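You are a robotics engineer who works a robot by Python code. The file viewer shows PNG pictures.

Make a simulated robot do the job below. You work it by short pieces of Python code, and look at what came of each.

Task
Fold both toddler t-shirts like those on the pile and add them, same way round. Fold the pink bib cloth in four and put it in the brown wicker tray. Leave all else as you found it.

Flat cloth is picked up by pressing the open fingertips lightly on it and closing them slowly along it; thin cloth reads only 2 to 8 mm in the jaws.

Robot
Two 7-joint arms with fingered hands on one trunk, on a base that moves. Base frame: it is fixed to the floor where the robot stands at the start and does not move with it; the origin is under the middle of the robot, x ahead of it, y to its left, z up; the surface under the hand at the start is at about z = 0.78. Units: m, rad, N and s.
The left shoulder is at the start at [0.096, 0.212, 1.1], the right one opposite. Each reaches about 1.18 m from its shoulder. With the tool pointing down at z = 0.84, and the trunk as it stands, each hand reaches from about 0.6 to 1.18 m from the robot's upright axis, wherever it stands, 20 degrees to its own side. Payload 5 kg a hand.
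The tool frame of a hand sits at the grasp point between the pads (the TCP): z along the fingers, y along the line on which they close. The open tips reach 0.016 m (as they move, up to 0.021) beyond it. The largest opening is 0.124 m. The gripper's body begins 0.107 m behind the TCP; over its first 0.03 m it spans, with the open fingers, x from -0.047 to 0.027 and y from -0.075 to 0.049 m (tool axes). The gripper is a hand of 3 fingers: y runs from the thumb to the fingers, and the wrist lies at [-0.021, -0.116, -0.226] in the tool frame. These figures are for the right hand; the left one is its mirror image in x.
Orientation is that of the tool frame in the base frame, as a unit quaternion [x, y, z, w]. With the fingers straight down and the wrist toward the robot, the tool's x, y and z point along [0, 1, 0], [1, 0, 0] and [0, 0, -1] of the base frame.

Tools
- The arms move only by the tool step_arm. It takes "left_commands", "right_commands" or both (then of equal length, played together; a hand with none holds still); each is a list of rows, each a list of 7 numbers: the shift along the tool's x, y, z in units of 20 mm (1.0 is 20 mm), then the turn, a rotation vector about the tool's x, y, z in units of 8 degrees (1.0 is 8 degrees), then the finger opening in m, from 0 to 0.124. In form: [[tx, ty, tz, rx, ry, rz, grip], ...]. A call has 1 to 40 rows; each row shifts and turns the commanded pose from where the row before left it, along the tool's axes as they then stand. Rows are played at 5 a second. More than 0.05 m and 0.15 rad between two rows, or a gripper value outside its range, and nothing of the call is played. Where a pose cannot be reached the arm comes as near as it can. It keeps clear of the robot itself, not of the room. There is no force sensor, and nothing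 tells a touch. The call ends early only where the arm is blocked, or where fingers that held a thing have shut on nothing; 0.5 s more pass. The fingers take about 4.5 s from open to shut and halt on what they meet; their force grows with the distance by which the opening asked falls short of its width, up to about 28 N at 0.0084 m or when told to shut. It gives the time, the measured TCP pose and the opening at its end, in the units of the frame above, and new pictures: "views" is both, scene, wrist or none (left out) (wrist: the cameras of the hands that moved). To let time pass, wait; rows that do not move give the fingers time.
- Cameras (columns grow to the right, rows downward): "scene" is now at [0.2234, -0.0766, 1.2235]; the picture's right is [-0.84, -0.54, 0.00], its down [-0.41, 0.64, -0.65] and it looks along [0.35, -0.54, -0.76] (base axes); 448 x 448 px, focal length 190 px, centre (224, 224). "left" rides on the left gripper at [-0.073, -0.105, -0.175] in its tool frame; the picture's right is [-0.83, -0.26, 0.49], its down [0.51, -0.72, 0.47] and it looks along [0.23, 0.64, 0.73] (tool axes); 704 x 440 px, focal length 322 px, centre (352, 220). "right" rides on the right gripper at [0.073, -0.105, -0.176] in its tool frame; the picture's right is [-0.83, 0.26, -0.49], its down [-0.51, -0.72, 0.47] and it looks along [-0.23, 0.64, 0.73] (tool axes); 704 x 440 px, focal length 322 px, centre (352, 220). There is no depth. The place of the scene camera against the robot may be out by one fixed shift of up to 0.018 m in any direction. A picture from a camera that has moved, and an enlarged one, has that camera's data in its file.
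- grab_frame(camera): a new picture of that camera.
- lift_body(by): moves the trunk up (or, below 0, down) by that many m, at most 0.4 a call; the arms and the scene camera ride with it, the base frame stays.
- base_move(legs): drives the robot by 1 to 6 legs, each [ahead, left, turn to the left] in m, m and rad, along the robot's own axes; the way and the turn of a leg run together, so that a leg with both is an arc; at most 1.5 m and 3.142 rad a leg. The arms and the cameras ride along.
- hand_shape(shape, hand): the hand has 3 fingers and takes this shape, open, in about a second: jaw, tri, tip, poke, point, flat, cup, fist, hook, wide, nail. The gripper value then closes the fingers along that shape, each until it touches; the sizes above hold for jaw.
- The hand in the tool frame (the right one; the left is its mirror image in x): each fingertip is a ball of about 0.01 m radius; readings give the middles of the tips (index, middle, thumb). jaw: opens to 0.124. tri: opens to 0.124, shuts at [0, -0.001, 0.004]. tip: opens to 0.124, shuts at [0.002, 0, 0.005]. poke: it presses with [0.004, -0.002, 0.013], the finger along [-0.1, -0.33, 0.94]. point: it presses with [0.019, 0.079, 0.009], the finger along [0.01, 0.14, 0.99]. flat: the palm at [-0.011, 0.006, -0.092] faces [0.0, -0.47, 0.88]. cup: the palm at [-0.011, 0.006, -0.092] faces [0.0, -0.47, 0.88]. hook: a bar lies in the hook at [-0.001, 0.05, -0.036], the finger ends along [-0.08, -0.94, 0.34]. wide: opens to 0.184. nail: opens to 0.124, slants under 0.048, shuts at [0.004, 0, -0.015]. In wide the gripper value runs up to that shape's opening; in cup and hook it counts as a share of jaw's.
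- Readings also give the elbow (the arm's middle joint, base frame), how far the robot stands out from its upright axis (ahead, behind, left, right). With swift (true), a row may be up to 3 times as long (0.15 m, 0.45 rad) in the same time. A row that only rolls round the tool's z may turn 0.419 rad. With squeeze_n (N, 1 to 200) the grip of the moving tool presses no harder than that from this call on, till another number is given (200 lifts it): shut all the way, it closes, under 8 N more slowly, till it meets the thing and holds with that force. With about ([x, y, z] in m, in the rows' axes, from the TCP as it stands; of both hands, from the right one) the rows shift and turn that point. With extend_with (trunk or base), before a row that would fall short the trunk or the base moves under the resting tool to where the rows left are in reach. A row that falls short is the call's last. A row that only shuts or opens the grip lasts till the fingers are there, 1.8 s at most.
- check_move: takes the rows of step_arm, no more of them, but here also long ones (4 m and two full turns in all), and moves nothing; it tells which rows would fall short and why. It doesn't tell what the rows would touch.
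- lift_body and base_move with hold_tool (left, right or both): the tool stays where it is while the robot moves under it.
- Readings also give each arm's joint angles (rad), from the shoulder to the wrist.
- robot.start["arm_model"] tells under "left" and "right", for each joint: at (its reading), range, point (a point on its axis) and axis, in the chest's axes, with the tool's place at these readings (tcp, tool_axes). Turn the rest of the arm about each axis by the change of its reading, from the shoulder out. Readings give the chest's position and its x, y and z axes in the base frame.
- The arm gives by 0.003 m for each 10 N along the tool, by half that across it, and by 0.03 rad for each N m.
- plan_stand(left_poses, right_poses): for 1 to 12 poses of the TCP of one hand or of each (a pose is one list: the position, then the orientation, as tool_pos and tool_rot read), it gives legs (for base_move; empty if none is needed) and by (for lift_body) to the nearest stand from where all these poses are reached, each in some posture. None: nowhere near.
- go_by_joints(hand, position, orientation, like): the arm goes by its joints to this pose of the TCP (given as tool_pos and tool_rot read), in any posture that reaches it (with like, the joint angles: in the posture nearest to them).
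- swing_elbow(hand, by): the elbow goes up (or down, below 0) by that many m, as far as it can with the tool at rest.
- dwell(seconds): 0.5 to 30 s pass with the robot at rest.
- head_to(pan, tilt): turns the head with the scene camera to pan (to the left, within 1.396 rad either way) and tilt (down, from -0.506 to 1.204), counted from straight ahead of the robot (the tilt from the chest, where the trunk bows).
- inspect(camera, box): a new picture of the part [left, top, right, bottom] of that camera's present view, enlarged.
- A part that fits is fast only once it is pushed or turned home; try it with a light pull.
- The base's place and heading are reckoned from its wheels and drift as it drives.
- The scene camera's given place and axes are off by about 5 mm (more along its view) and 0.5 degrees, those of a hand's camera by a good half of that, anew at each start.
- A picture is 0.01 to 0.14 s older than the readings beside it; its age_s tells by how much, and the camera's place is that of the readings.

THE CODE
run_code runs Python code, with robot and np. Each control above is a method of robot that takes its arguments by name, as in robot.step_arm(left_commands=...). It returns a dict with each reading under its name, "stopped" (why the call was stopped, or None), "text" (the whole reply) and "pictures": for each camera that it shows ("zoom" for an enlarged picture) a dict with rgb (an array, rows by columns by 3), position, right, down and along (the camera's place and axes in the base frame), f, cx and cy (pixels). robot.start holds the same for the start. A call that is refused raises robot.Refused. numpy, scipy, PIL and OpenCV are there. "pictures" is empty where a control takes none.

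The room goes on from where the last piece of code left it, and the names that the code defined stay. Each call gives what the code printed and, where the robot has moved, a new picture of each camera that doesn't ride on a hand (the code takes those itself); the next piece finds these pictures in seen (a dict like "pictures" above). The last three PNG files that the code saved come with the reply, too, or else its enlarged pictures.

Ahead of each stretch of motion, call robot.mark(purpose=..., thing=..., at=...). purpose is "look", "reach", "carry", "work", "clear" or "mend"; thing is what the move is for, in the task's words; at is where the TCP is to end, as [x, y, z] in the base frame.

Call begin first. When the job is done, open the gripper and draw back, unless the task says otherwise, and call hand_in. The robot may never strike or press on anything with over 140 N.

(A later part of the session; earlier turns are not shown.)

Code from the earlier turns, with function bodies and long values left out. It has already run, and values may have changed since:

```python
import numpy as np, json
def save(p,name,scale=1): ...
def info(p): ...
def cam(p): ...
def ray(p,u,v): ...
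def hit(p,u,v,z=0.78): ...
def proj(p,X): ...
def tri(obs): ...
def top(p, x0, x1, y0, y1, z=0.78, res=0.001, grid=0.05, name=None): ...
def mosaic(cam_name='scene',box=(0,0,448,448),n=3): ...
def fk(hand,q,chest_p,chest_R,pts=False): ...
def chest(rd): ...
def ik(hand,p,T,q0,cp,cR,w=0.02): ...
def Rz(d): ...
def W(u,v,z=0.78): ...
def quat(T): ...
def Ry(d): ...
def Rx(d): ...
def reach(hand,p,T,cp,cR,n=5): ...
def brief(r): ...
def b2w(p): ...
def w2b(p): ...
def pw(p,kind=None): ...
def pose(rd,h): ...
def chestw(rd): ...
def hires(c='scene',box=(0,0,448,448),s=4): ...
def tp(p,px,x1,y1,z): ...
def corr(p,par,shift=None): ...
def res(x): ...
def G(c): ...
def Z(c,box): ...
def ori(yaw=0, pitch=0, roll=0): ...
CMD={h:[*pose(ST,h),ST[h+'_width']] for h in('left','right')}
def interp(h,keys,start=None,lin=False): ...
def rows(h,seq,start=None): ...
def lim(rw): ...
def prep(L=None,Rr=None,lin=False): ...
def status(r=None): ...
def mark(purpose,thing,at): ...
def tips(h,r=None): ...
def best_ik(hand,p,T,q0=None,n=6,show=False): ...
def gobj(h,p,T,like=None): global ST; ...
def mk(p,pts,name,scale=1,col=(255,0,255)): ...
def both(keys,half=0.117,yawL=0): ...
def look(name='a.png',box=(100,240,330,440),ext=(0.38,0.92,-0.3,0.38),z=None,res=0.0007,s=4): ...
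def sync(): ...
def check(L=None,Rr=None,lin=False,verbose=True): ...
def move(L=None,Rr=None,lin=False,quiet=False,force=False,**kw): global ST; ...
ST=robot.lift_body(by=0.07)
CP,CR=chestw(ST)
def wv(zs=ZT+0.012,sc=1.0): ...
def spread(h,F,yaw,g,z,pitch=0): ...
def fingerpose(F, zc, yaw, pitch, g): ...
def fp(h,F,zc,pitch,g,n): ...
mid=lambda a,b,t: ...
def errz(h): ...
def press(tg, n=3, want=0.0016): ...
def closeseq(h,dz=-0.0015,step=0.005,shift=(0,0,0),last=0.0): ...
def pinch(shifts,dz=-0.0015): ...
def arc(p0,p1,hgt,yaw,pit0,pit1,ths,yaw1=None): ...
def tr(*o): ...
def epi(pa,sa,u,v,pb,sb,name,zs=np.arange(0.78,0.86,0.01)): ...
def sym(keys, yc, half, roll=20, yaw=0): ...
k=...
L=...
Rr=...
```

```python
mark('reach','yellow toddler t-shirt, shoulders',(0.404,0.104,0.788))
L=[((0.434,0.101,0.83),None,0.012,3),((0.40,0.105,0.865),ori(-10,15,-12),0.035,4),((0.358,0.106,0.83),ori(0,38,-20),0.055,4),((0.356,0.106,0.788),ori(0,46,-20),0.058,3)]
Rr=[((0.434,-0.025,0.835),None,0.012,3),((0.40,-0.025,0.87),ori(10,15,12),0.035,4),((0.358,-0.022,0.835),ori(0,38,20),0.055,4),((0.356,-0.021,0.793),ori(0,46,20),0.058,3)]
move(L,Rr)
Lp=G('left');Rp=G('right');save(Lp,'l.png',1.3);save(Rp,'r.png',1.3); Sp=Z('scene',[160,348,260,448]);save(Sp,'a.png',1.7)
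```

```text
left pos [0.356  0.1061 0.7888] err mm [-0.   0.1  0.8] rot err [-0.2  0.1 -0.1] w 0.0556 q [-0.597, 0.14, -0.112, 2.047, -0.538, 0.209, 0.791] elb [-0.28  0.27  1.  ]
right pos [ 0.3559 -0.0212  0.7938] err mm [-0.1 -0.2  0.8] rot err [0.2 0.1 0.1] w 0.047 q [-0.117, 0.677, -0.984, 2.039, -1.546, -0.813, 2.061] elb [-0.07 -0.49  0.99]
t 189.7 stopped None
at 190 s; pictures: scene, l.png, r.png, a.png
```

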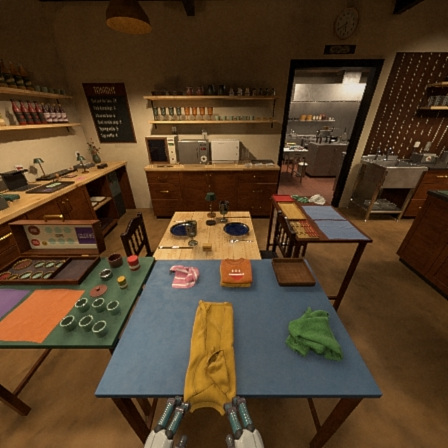

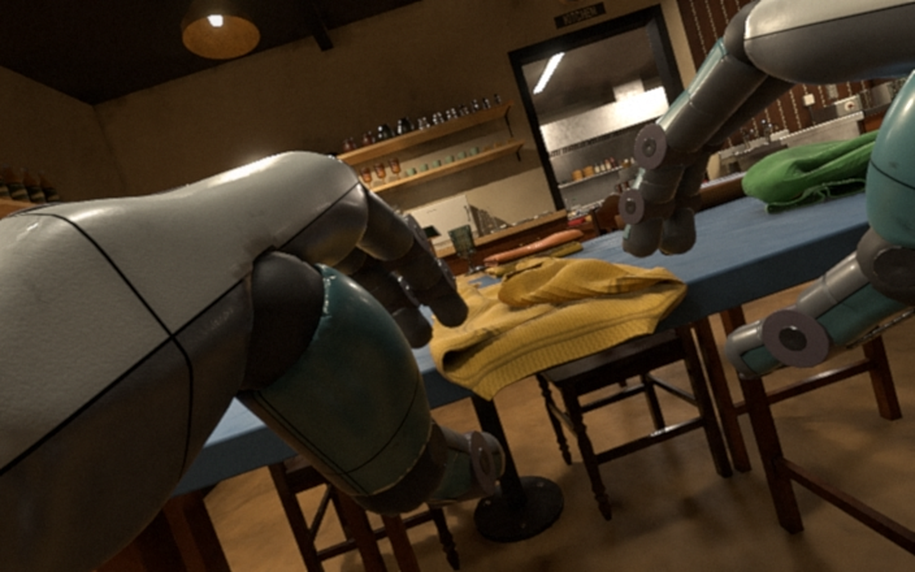

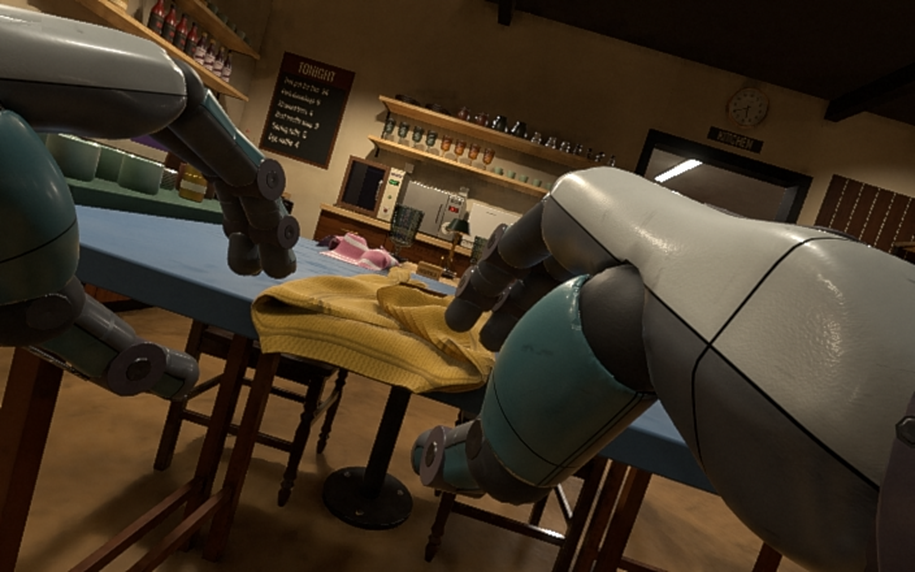

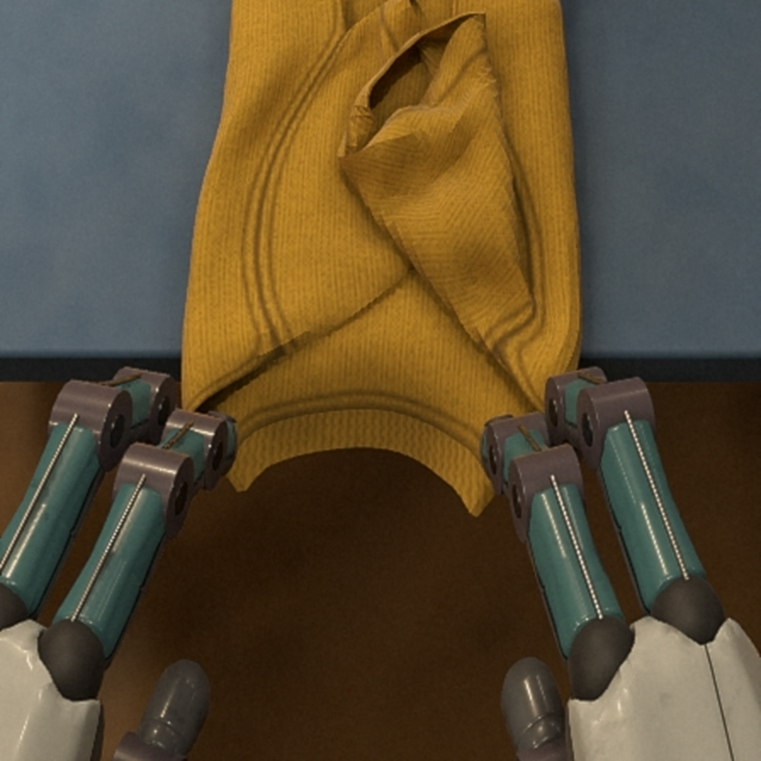

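```python
tr((Sp,1.7,240,491),(Lp,1.3,489,400),(Rp,1.3,263,352)); tr((Sp,1.7,475,516),(Lp,1.3,652,333),(Rp,1.3,416,393))
tr((Sp,1.7,188,410),(Lp,1.3,432,352),(Rp,1.3,254,307))
print(hit(Lp,686/1.3,287/1.3,0.783), tips('left').round(3),tips('right').round(3))
k=sym([(0.402,0.783,45,0.05,2),(0.42,0.84,35,0,3),(0.47,0.90,20,0,3),(0.565,0.93,-5,0,4),(0.68,0.89,-30,0,4),(0.73,0.83,-45,0,4)],0.040,0.06)
check(**k)
```

```text
[0.3851 0.0929 0.7609] [0.0012 0.0023 0.0024]
[ 0.3729 -0.0026  0.7722] [0.0025 0.0042 0.0031]
[0.4019 0.1149 0.7874] [0.0012 0.007  0.0075]
[ 0.40725518 -0.05251678  0.783     ] [[0.383 0.095 0.816]
 [0.391 0.119 0.81 ]
 [0.331 0.105 0.759]] [[ 0.382 -0.011  0.817]
 [ 0.387 -0.034  0.812]
 [ 0.333 -0.02   0.765]]
rows 20 {'left': (0.034, 0.109), 'right': (0.034, 0.109)} every row is in reach
at 190 s; pictures: scene
```

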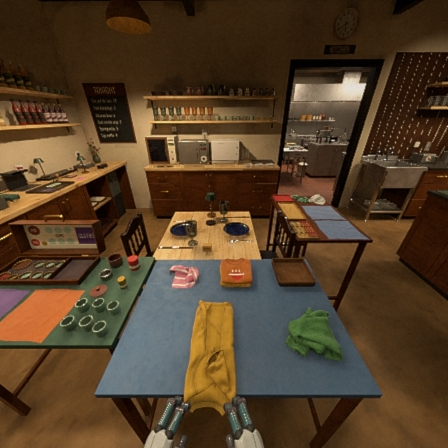

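```python
def symhalf(keys,yl,yr,roll=20):
    return sym(keys,(yl+yr)/2,(yl-yr)/2,roll)
CMD['right'][2]=0.058
k=symhalf([(0.372,0.782,46,0.068,3),(0.412,0.780,46,0.068,4)],0.097,-0.019); move(**k,quiet=True)
pinch({'left':(-0.008,0,0.0135),'right':(-0.008,0,0.0135)},dz=0)
Lp=G('left');Rp=G('right');save(Lp,'l.png',1.3);save(Rp,'r.png',1.3); Sp=Z('scene',[160,348,260,448]);save(Sp,'a.png',1.7)
```

```text
left pos [0.4051 0.0969 0.7938] err mm [ 1.1 -0.1  2.8] rot err [-0.1 -0.1 -0.3] w 0.0 q [-0.489, 0.169, -0.155, 2.025, -0.522, 0.124, 0.799] elb [-0.24  0.28  0.97]
right pos [ 0.4037 -0.0194  0.796 ] err mm [-0.3 -0.4  0. ] rot err [0.2 0.3 0.1] w 0.0005 q [-0.047, 0.653, -0.955, 2.012, -1.454, -0.763, 2.018] elb [-0.04 -0.48  0.98]
t 197.2 stopped None
left [[-0.0072, 0.0052, 0.0061], [0.0172, 0.0072, 0.0043], [0.0021, -0.0108, 0.0039]]
right [[0.0038, 0.0095, 0.0046], [-0.0159, 0.0067, 0.0028], [-0.0007, -0.0071, 0.0016]]
at 197 s; pictures: scene, l.png, r.png, a.png
```

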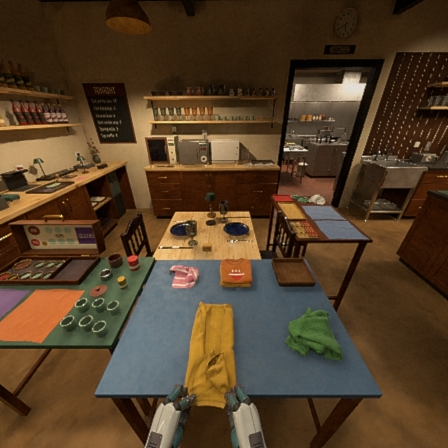

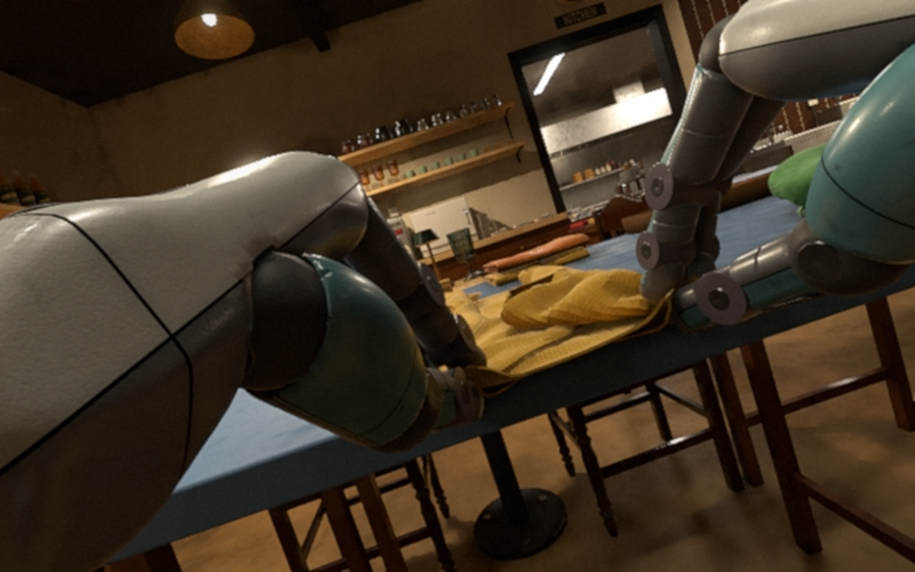

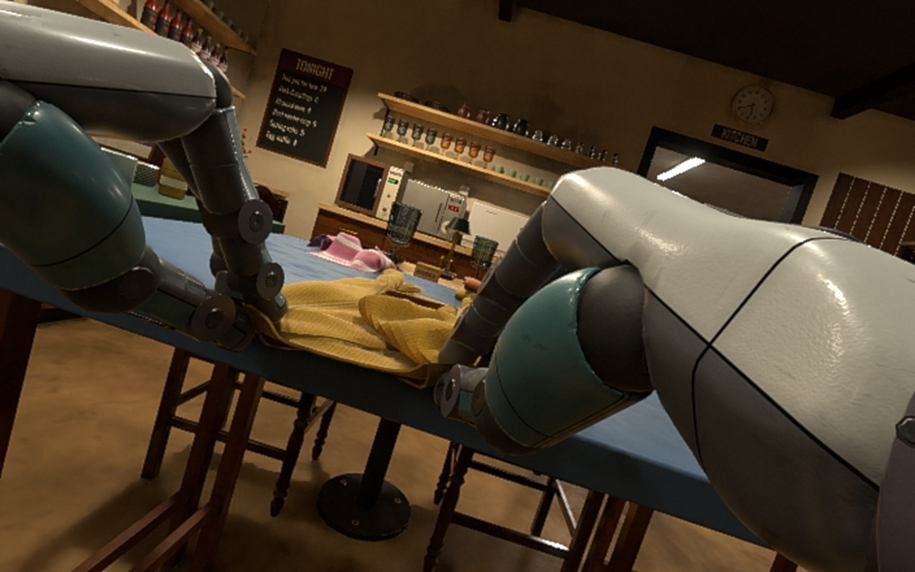

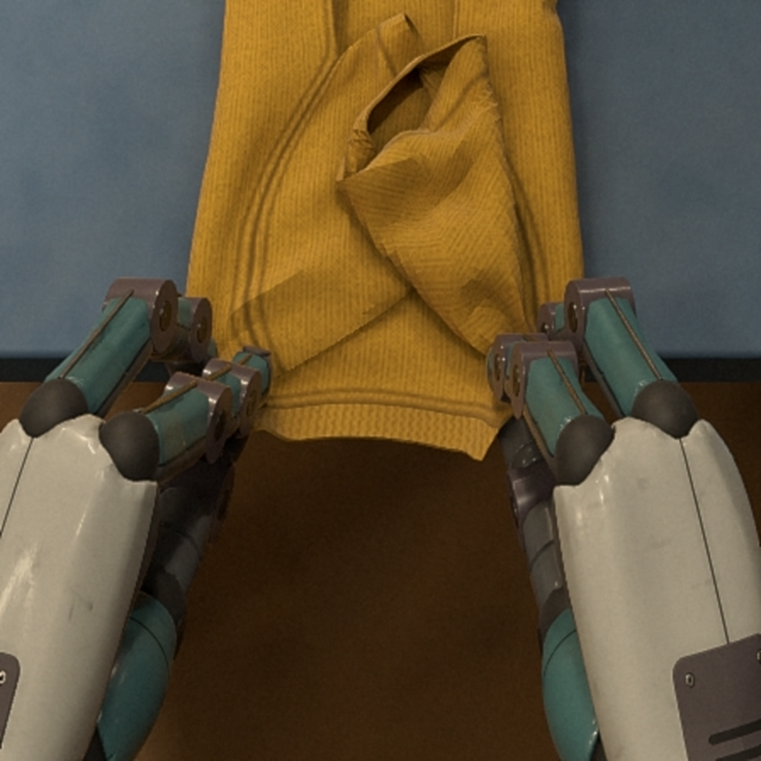

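```python
mark('work','yellow toddler t-shirt, fold in half',(0.723,0.092,0.825))
ths=np.linspace(0,180,25)[1:]
def halfarc(x0,z0,x1,z1,hgt,p0,p1,yl0,yr0,yl1,yr1,ths,roll=20):
    L=[];Rr=[]
    for th in ths:
        s=(1-np.cos(np.radians(th)))/2; x=x0+(x1-x0)*s; z=z0+(z1-z0)*s+hgt*np.sin(np.radians(th)); pt=p0+(p1-p0)*th/180
        L.append((np.array([x,yl0+(yl1-yl0)*s,z-0.0025]),ori(0,pt,-roll),0.0)); Rr.append((np.array([x,yr0+(yr1-yr0)*s,z+0.0025]),ori(0,pt,roll),0.0))
    return L,Rr
La,Ra=halfarc(0.404,0.796,0.723,0.825,0.125,46,-45,0.097,-0.019,0.093,-0.025,ths)
check(La,Ra)
move(La[:6],Ra[:6])
Lp=G('left');Rp=G('right');save(Lp,'l.png',1.3);save(Rp,'r.png',1.3); Sp=Z('scene',[130,288,290,448]);save(Sp,'a.png',1.7)
```

```text
rows 24 {'left': (0.0211, 0.066), 'right': (0.0211, 0.066)} every row is in reach
left pos [0.4526 0.096  0.8859] err mm [ 1.8 -0.4 -0.2] rot err [-0.1 -0.1  0.2] w 0.0 q [-0.173, 0.578, -0.407, 2.33, -0.12, -0.752, 0.904] elb [-0.09  0.46  0.98]
right pos [ 0.4512 -0.0205  0.8914] err mm [ 0.5 -0.6  0.3] rot err [ 0.2 -0.  -0.1] w 0.0 q [0.208, 0.723, -0.929, 2.318, -0.405, -0.998, 1.381] elb [ 0.06 -0.51  1.  ]
t 199.6 stopped None
at 200 s; pictures: scene, l.png, r.png, a.png
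```

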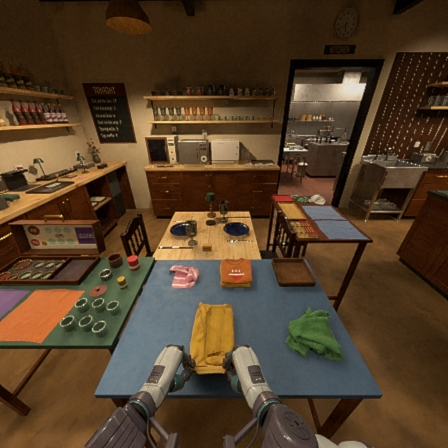

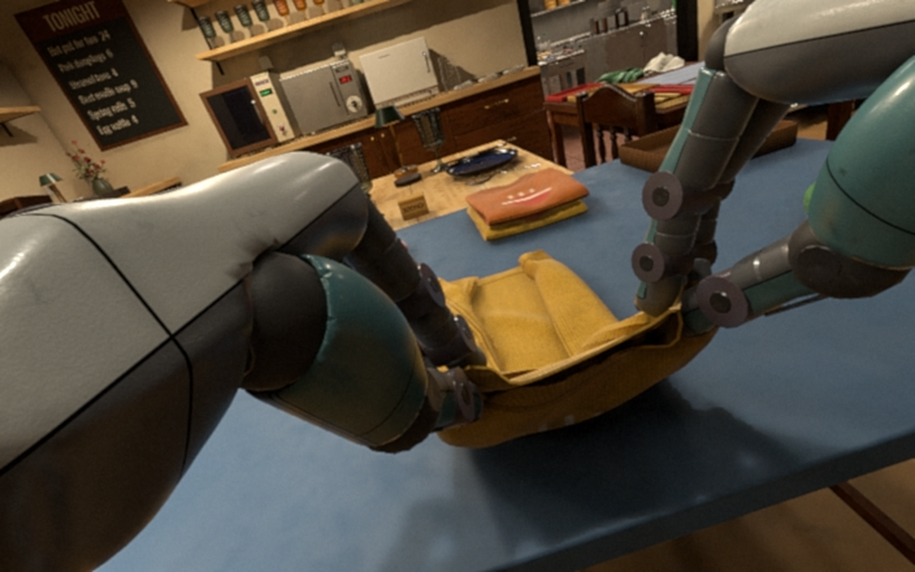

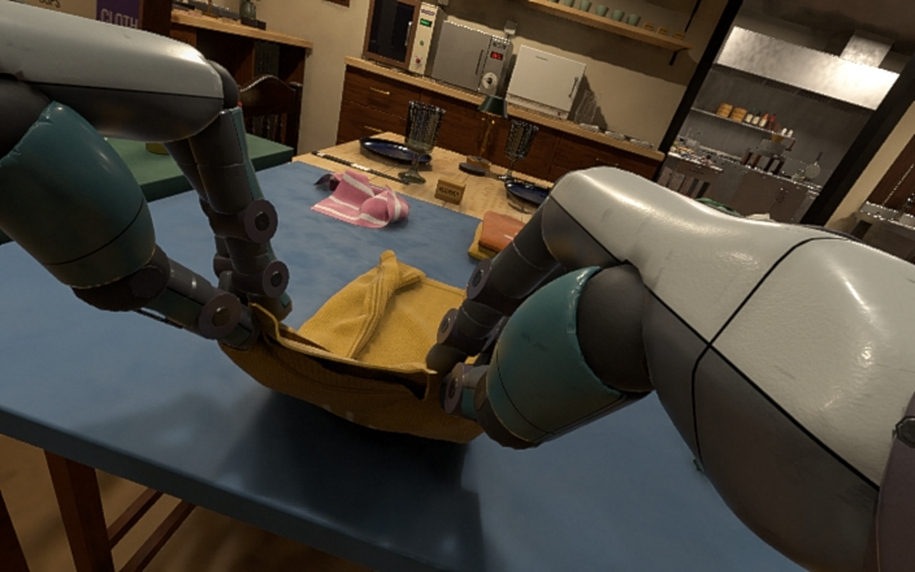

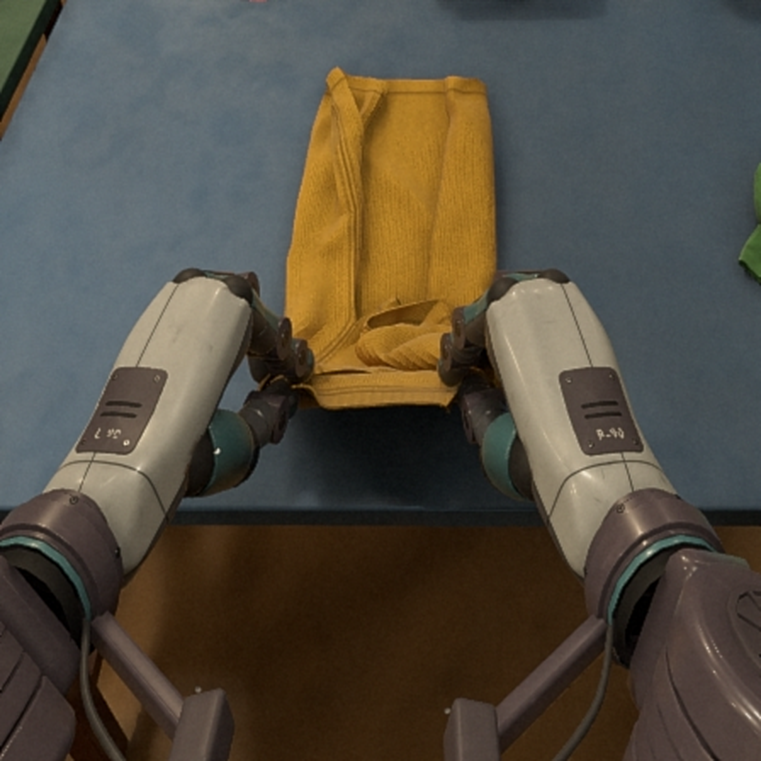

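```python
move(La[6:21],Ra[6:21])
Lp=G('left');Rp=G('right');save(Lp,'l.png',1.3);save(Rp,'r.png',1.3); Sp=look(box=(130,250,300,400),ext=(0.45,0.9,-0.2,0.3),res=0.0006)
```

```text
left pos [0.7123 0.0925 0.8686] err mm [ 1.4 -0.6 -0.6] rot err [ 0.   0.1 -0.3] w 0.0 q [0.819, 0.332, -0.548, 1.321, 0.808, -1.59, 0.642] elb [0.32 0.35 1.04]
right pos [ 0.7114 -0.0254  0.8743] err mm [ 0.5 -0.6  0.1] rot err [ 0.2 -0.2 -0.3] w 0.0 q [0.944, 0.374, -0.843, 1.321, 0.967, -1.456, 0.84] elb [ 0.36 -0.36  1.08]
t 203.8 stopped None
at 204 s; pictures: scene, l.png, r.png, a.png
```

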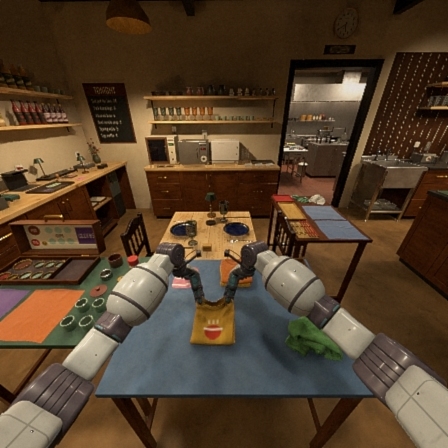

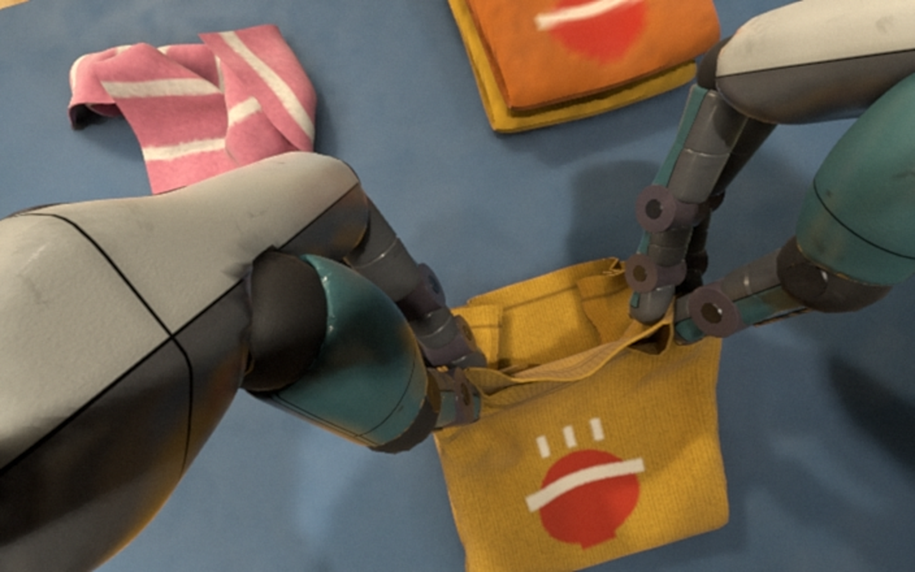

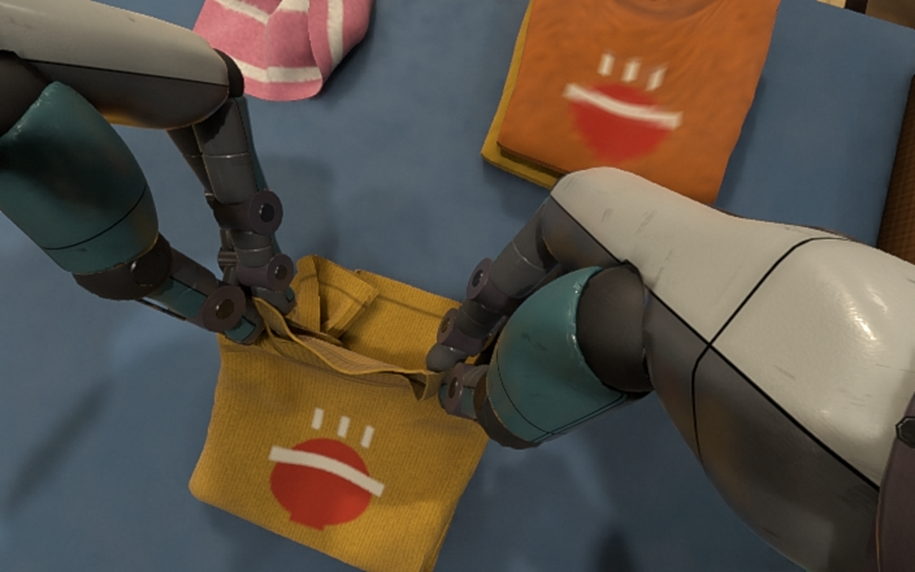

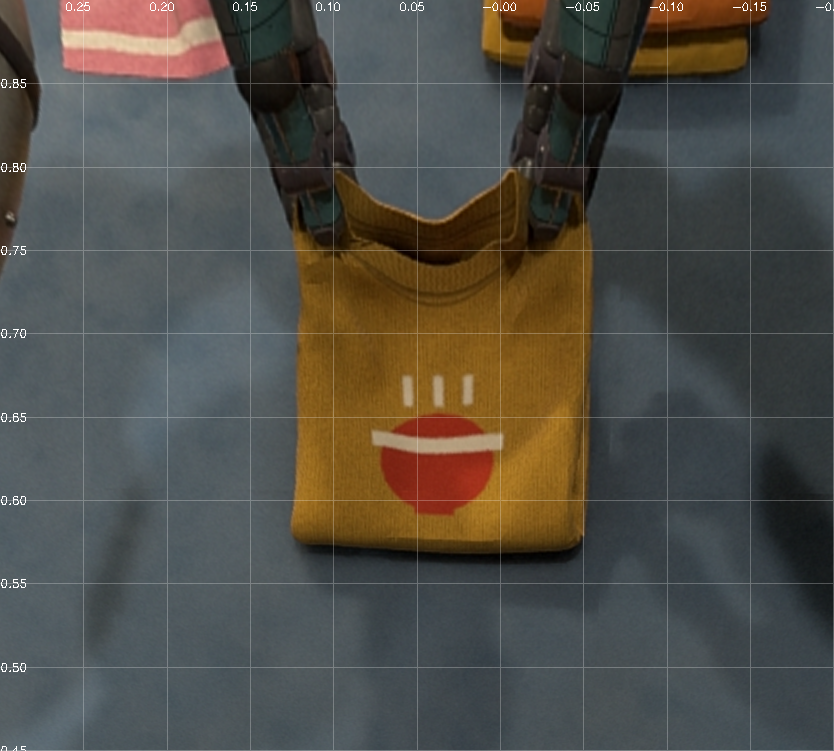

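```python
print(hit(Lp,530/1.3,285/1.3,0.786),hit(Lp,617/1.3,259/1.3,0.793),hit(Rp,420/1.3,292/1.3,0.786),hit(Rp,312/1.3,256/1.3,0.795))
print(hit(Lp,728/1.3,522/1.3,0.797),hit(Rp,190/1.3,490/1.3,0.797))
```

```text
[0.74937774 0.02224303 0.786     ] [ 0.747273   -0.04072603  0.793     ] [0.75087531 0.01967274 0.786     ] [0.75090516 0.1014245  0.795     ]
[ 0.56331357 -0.04598859  0.797     ] [0.57508252 0.12291792 0.797     ]
at 204 s; pictures: none, as the robot has not moved
```

```python
k=symhalf([(0.724,0.846,-41,0,2),(0.729,0.824,-45,0,3)],0.094,-0.026); move(**k,quiet=True)
mark('clear','yellow toddler t-shirt',(0.70,0.2,0.92))
k=sym([(0.726,0.829,-45,0.016,3,0.034,0.061),(0.738,0.833,-44,0.024,3,0.034,0.064),(0.765,0.842,-38,0.026,3,0.034,0.068),(0.775,0.88,-25,0.03,3,0.034,0.085),(0.70,0.92,-5,0.03,5,0.034,0.19)],0,0)
try: move(**k)
except RuntimeError as e: print(e)
Lp=G('left');Rp=G('right');save(Lp,'l.png',1.3);save(Rp,'r.png',1.3); Sp=look(box=(130,240,300,400),ext=(0.5,1.1,-0.25,0.3),res=0.0007,z=0.805)
```

```text
left pos [0.7015 0.2235 0.9174] err mm [ 1.5 -0.5 -0.1] rot err [ 0.1  0.1 -0. ] w 0.03 q [0.557, 0.611, -0.379, 1.73, 0.764, -1.236, 0.552] elb [0.2  0.47 1.02]
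right pos [ 0.6989 -0.1563  0.9235] err mm [-1.1 -0.3  1. ] rot err [ 0.1 -0.  -0.2] w 0.0284 q [0.747, 0.726, -0.749, 1.772, 0.777, -1.115, 0.853] elb [ 0.25 -0.51  1.08]
t 211.3 stopped None
at 211 s; pictures: scene, l.png, r.png, a.png
```

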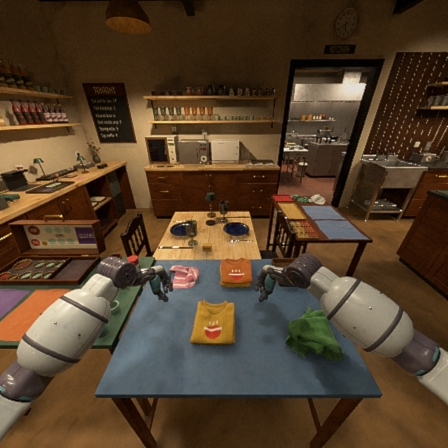

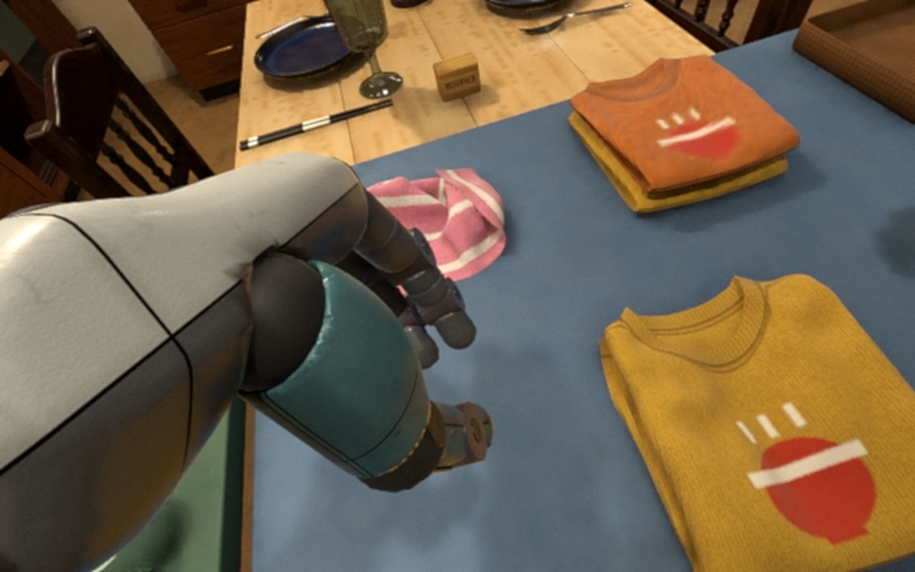

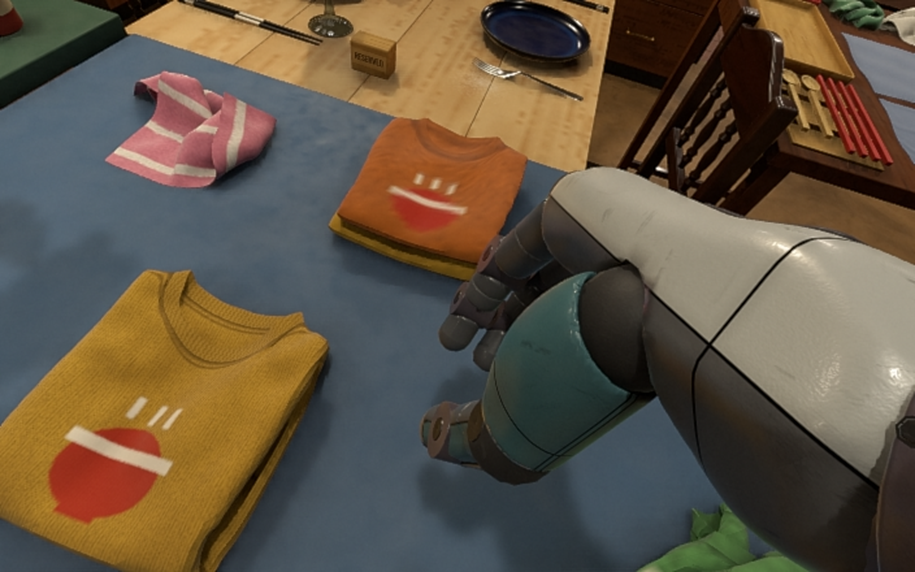

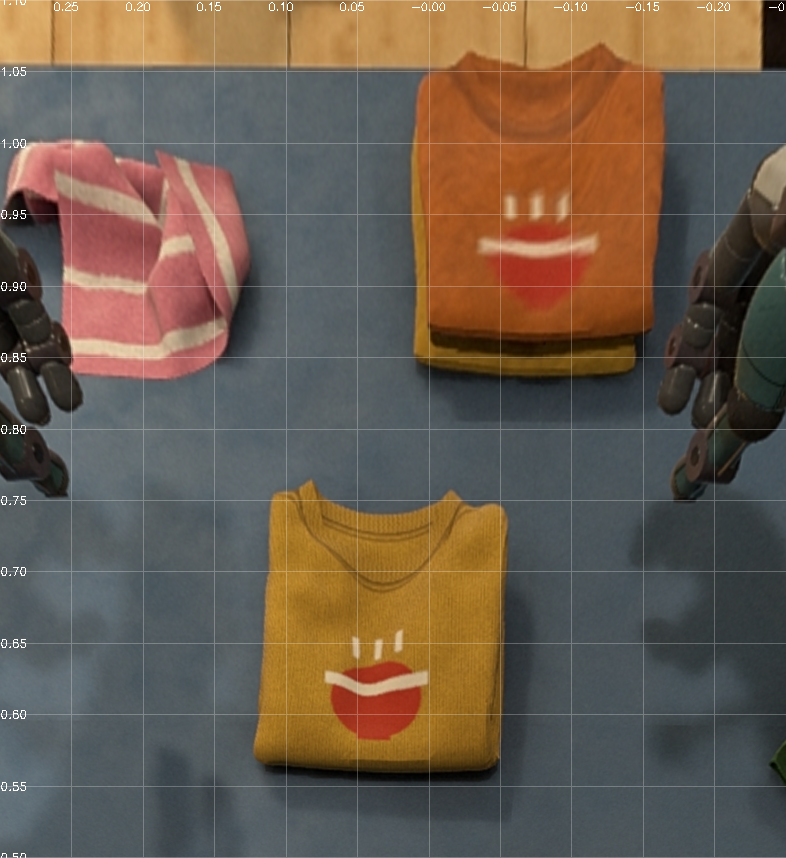

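```python
mark('work','folded yellow t-shirt, slide to the table edge',(0.432,0.08,0.80))
L=[((0.625,0.11,0.87),ori(-24,0,-3),0.012,6),((0.613,0.096,0.83),ori(-26,0),0,3)]
Rr=[((0.625,-0.04,0.875),ori(24,0,3),0.012,6),((0.610,-0.022,0.835),ori(26,0),0,3)]
move(L,Rr,quiet=True)
move([((0.613,0.096,0.7995),None,0,4)],[((0.610,-0.022,0.8035),None,0,4)])
move([((0.52,0.083,0.7995),None,0,8)],[((0.52,-0.035,0.8035),None,0,8)])
Sp=look(box=(130,260,300,420),ext=(0.35,0.85,-0.25,0.3),res=0.0007,z=0.80)
```

```text
left pos [0.6138 0.0952 0.8003] err mm [ 0.8 -0.8  0.8] rot err [-0.1  0.1  0.2] w 0.0 q [0.478, 0.552, -0.691, 1.822, 0.464, -1.098, 0.304] elb [0.17 0.44 0.99]
right pos [ 0.6086 -0.022   0.8046] err mm [-1.4 -0.   1.1] rot err [ 0.   0.1 -0.3] w 0.0 q [0.709, 0.576, -1.044, 1.813, 0.417, -1.075, 0.625] elb [ 0.25 -0.45  1.03]
t 215.6 stopped None
left pos [0.5209 0.0816 0.8003] err mm [ 0.9 -1.4  0.8] rot err [-0.1  0.1  0.2] w 0.0 q [0.333, 0.606, -0.703, 2.03, 0.349, -1.14, 0.414] elb [0.12 0.46 0.98]
right pos [ 0.5196 -0.0347  0.8044] err mm [-0.4  0.3  0.9] rot err [ 0.1  0.1 -0.3] w 0.0 q [0.592, 0.67, -1.056, 2.021, 0.309, -1.126, 0.723] elb [ 0.2  -0.49  1.03]
t 218.5 stopped None
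at 219 s; pictures: scene, a.png
```

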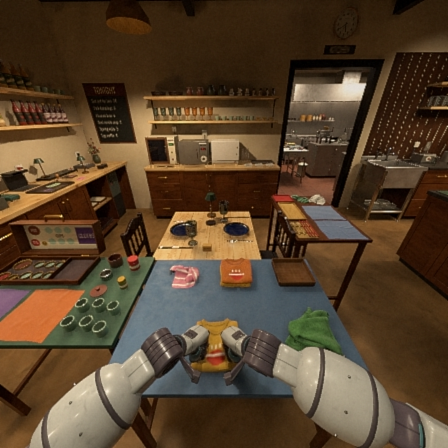

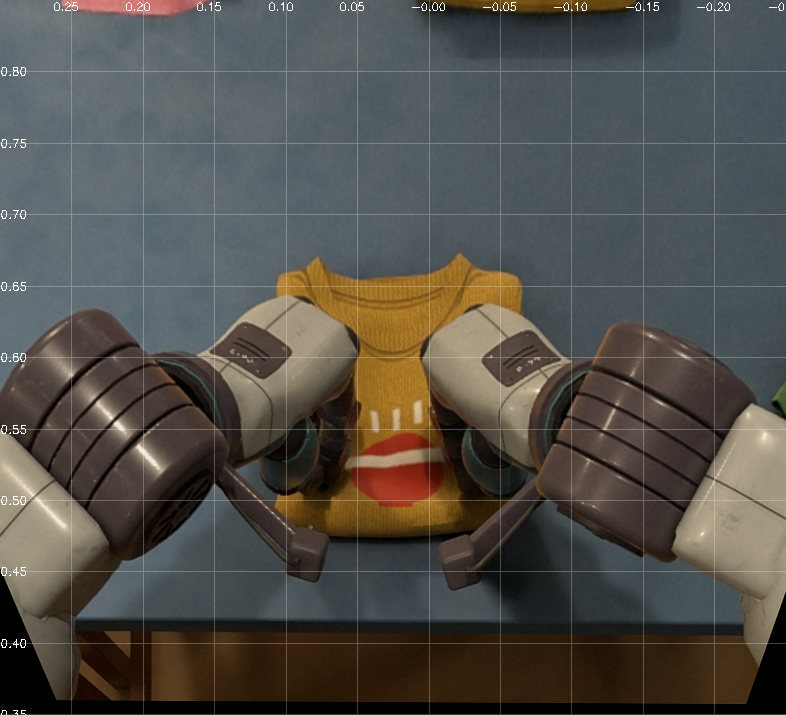

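```python
move([((0.429,0.062,0.7995),None,0,8)],[((0.429,-0.056,0.8035),None,0,8)],quiet=True)
mark('reach','folded yellow t-shirt',(0.41,0.058,0.79))
L=[((0.429,0.063,0.835),None,0.012,3),((0.395,0.064,0.87),ori(-10,17,-12),0.035,4),((0.355,0.062,0.835),ori(0,42,-20),0.055,4),((0.352,0.060,0.786),ori(0,54,-20),0.07,3)]
Rr=[((0.429,-0.057,0.84),None,0.012,3),((0.395,-0.057,0.875),ori(10,17,12),0.035,4),((0.355,-0.055,0.84),ori(0,42,20),0.055,4),((0.352,-0.053,0.791),ori(0,54,20),0.07,3)]
try: move(L,Rr)
except RuntimeError as e: print(e)
Lp=G('left');Rp=G('right');save(Lp,'l.png',1.3);save(Rp,'r.png',1.3); Sp=look(box=(130,280,310,448),ext=(0.30,0.7,-0.25,0.25),res=0.0006,z=0.795)
```

```text
left pos [0.3528 0.059  0.7867] err mm [ 0.8 -1.   0.7] rot err [-0.3 -0.  -0.2] w 0.0689 q [-0.508, 0.314, -0.375, 1.955, 0.517, 0.424, -0.274] elb [-0.24  0.34  0.99]
right pos [ 0.3517 -0.0523  0.7913] err mm [-0.3  0.7  0.3] rot err [ 0.  -0.  -0.2] w 0.068 q [-0.208, 0.668, -0.881, 1.965, -1.866, -0.819, 2.297] elb [-0.1  -0.49  1.  ]
t 226.8 stopped None
at 227 s; pictures: scene, l.png, r.png, a.png
```

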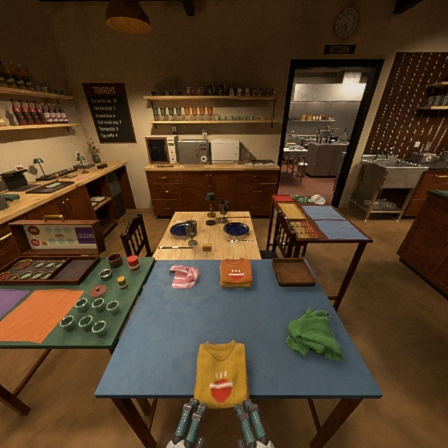

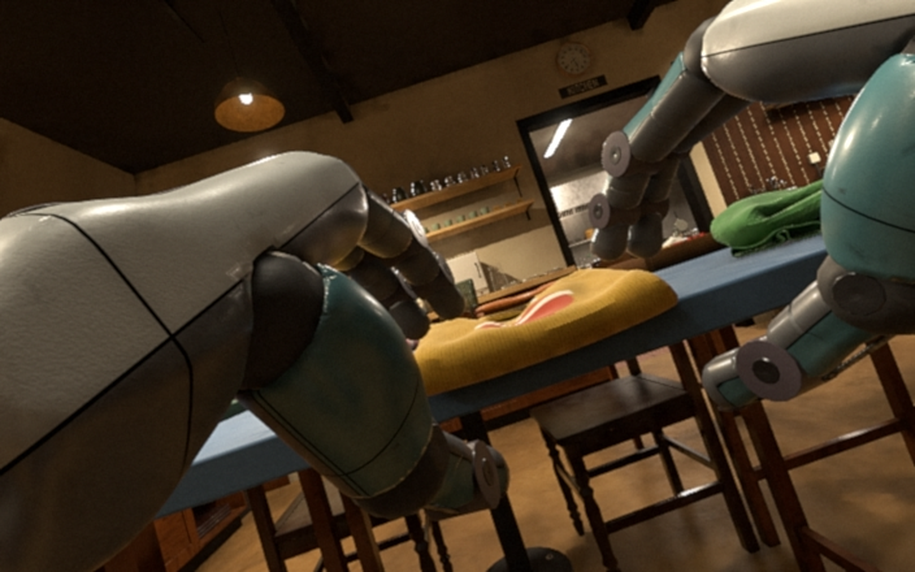

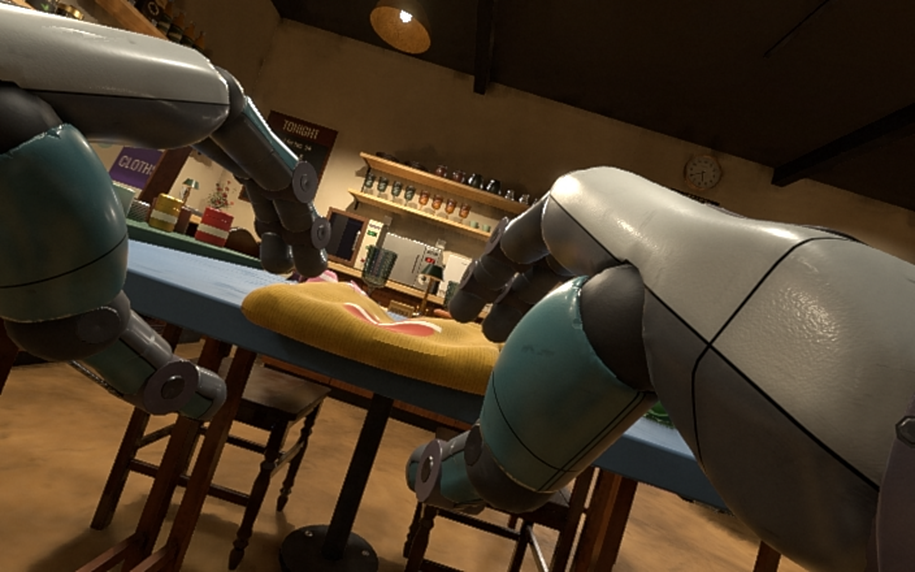

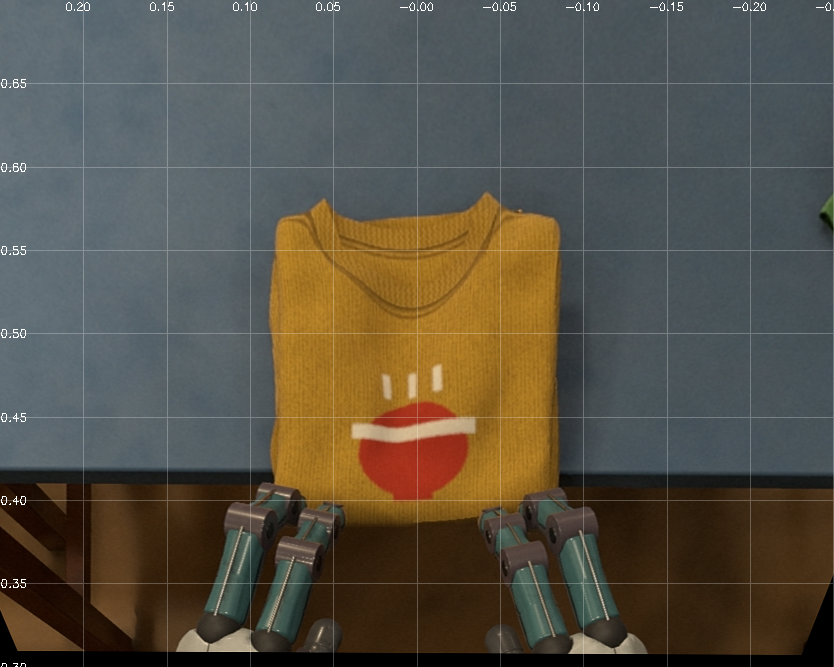

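```python
k=sym([(0.385,0.790,54,0.07,3),(0.418,0.791,54,0.07,3)],0.0,0.056)
k2=sym([(0.385,0.790,54,0.07,3),(0.418,0.791,54,0.07,3),(0.406,0.792,54,0,1),(0.425,0.88,54,0,4),(0.50,1.0,54,0,5),(0.75,1.04,54,0,8,-0.06),(0.98,1.02,54,0,8,-0.078),(0.885,0.85,50,0,6,-0.078)],0.0,0.056)
print(check(**k2))
move(**k,quiet=True)
pinch({'left':(-0.012,0,0.002),'right':(-0.012,0,0.002)},dz=0)
mark('carry','folded yellow t-shirt to the pile',(0.885,-0.022,0.85))
move(**sym([(0.412,0.83,54,0,3),(0.425,0.88,54,0,3)],0.0,0.056))
Lp=G('left');Rp=G('right');save(Lp,'l.png',1.3);save(Rp,'r.png',1.3); Sp=Z('scene',[140,288,300,448]);save(Sp,'a.png',1.7)
```

```text
rows 38 {'left': (0.0502, 0.012), 'right': (0.0502, 0.012)} every row is in reach
True
left pos [0.4068 0.0557 0.7915] err mm [ 0.8 -0.3  1. ] rot err [-0.2 -0.2 -0. ] w 0.0097 q [-0.414, 0.279, -0.358, 1.929, 0.527, 0.342, -0.267] elb [-0.21  0.33  0.96]
right pos [ 0.4058 -0.0556  0.7962] err mm [-0.2  0.4  0.7] rot err [ 0.1 -0.2 -0.3] w 0.0 q [-0.14, 0.646, -0.836, 1.943, -1.801, -0.744, 2.281] elb [-0.08 -0.48  0.98]
t 232.9 stopped None
left [[-0.0077, 0.0137, 0.0039], [0.0164, 0.014, 0.0041], [-0.0023, -0.0087, 0.0009]]
right [[0.0064, 0.0082, 0.0059], [-0.0166, 0.011, 0.0062], [-0.001, -0.0145, 0.0049]]
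left pos [0.426  0.0554 0.878 ] err mm [ 1.  -0.6  0.5] rot err [-0.3 -0.  -0.2] w 0.0078 q [-0.447, 0.206, -0.272, 2.135, 0.532, 0.117, -0.309] elb [-0.22  0.3   0.96]
right pos [ 0.4246 -0.0557  0.8818] err mm [-0.4  0.3 -0.7] rot err [ 0.1  0.1 -0.2] w 0.0 q [-0.169, 0.665, -0.744, 2.147, -1.566, -0.654, 2.021] elb [-0.08 -0.49  0.99]
t 234.8 stopped None
at 235 s; pictures: scene, l.png, r.png, a.png
```

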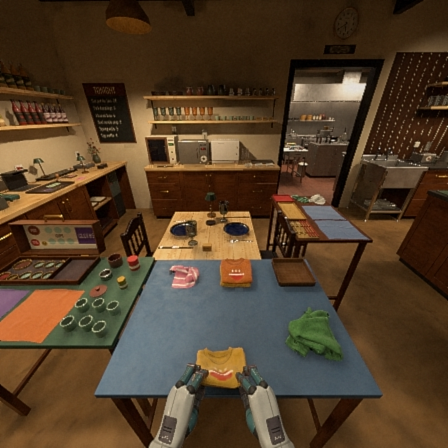

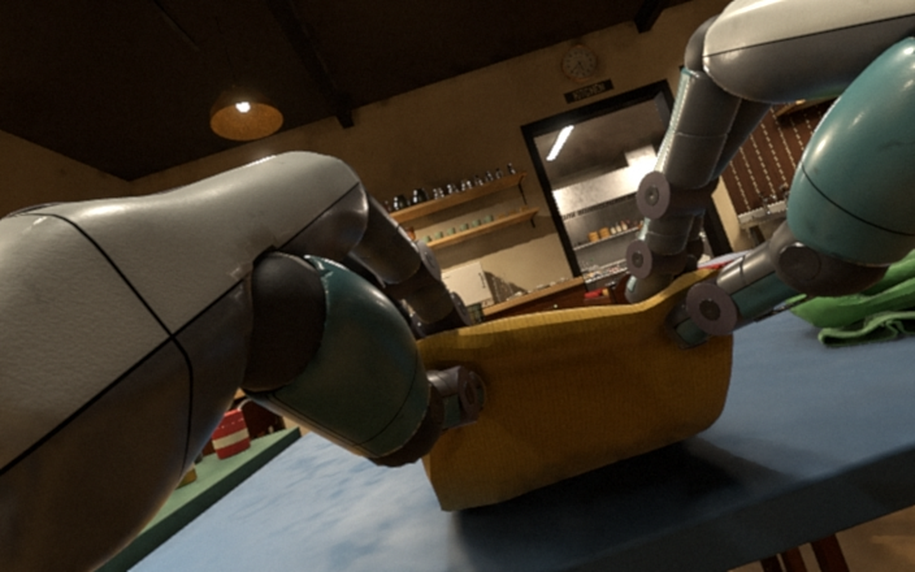

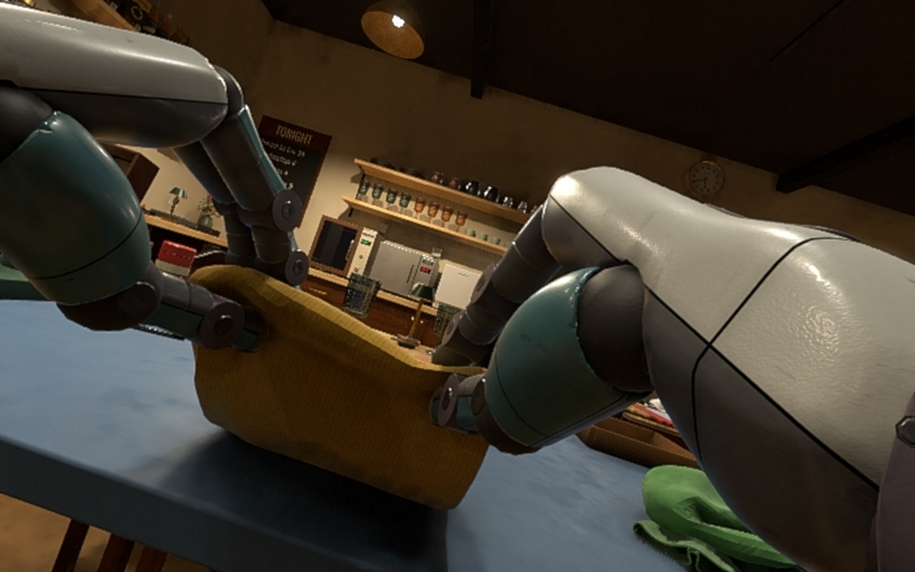

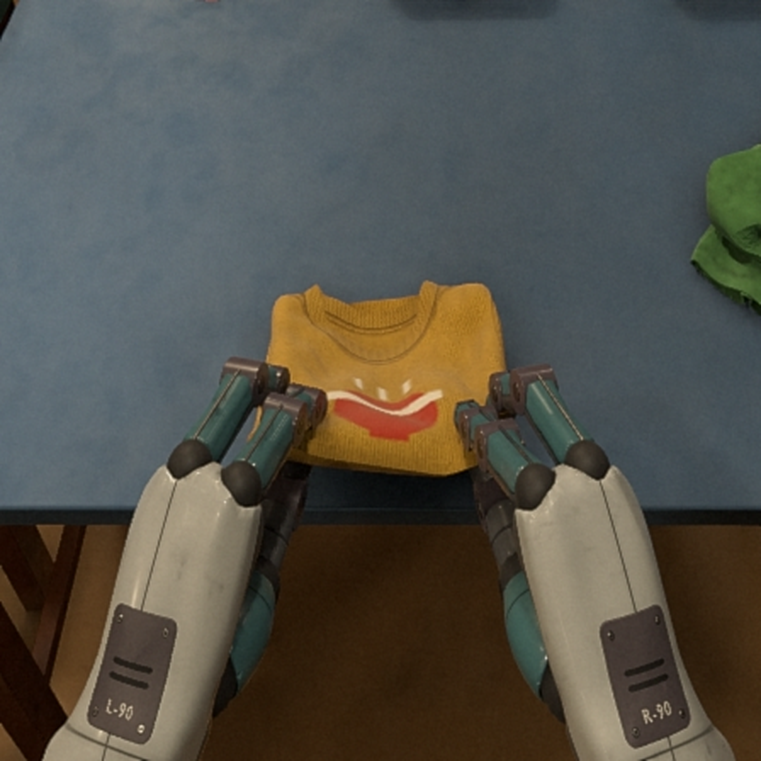

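```python
move(**sym([(0.455,0.97,54,0,4),(0.53,1.025,54,0,4,-0.01),(0.75,1.04,54,0,8,-0.06),(0.95,1.03,54,0,9,-0.078)],0.0,0.056))
Lp=G('left');Rp=G('right');save(Lp,'l.png',1.3);save(Rp,'r.png',1.3); Sp=Z('scene',[190,205,285,300]);save(Sp,'a.png',1.7)
```

```text
left pos [ 0.9518 -0.0218  1.0276] err mm [1.8 0.2 0.1] rot err [-0.2 -0.2  0.2] w 0.007 q [0.74, 0.079, -0.438, 1.243, -0.365, -0.19, 0.867] elb [0.31 0.23 1.  ]
right pos [ 0.9504 -0.1353  1.0316] err mm [ 0.4 -1.3 -0.9] rot err [-0.1 -0.2  0. ] w 0.0 q [0.806, 0.443, -0.66, 1.302, -0.639, -0.164, 1.536] elb [ 0.31 -0.4   1.05]
t 242.5 stopped None
at 245 s; pictures: scene, l.png, r.png, a.png
```

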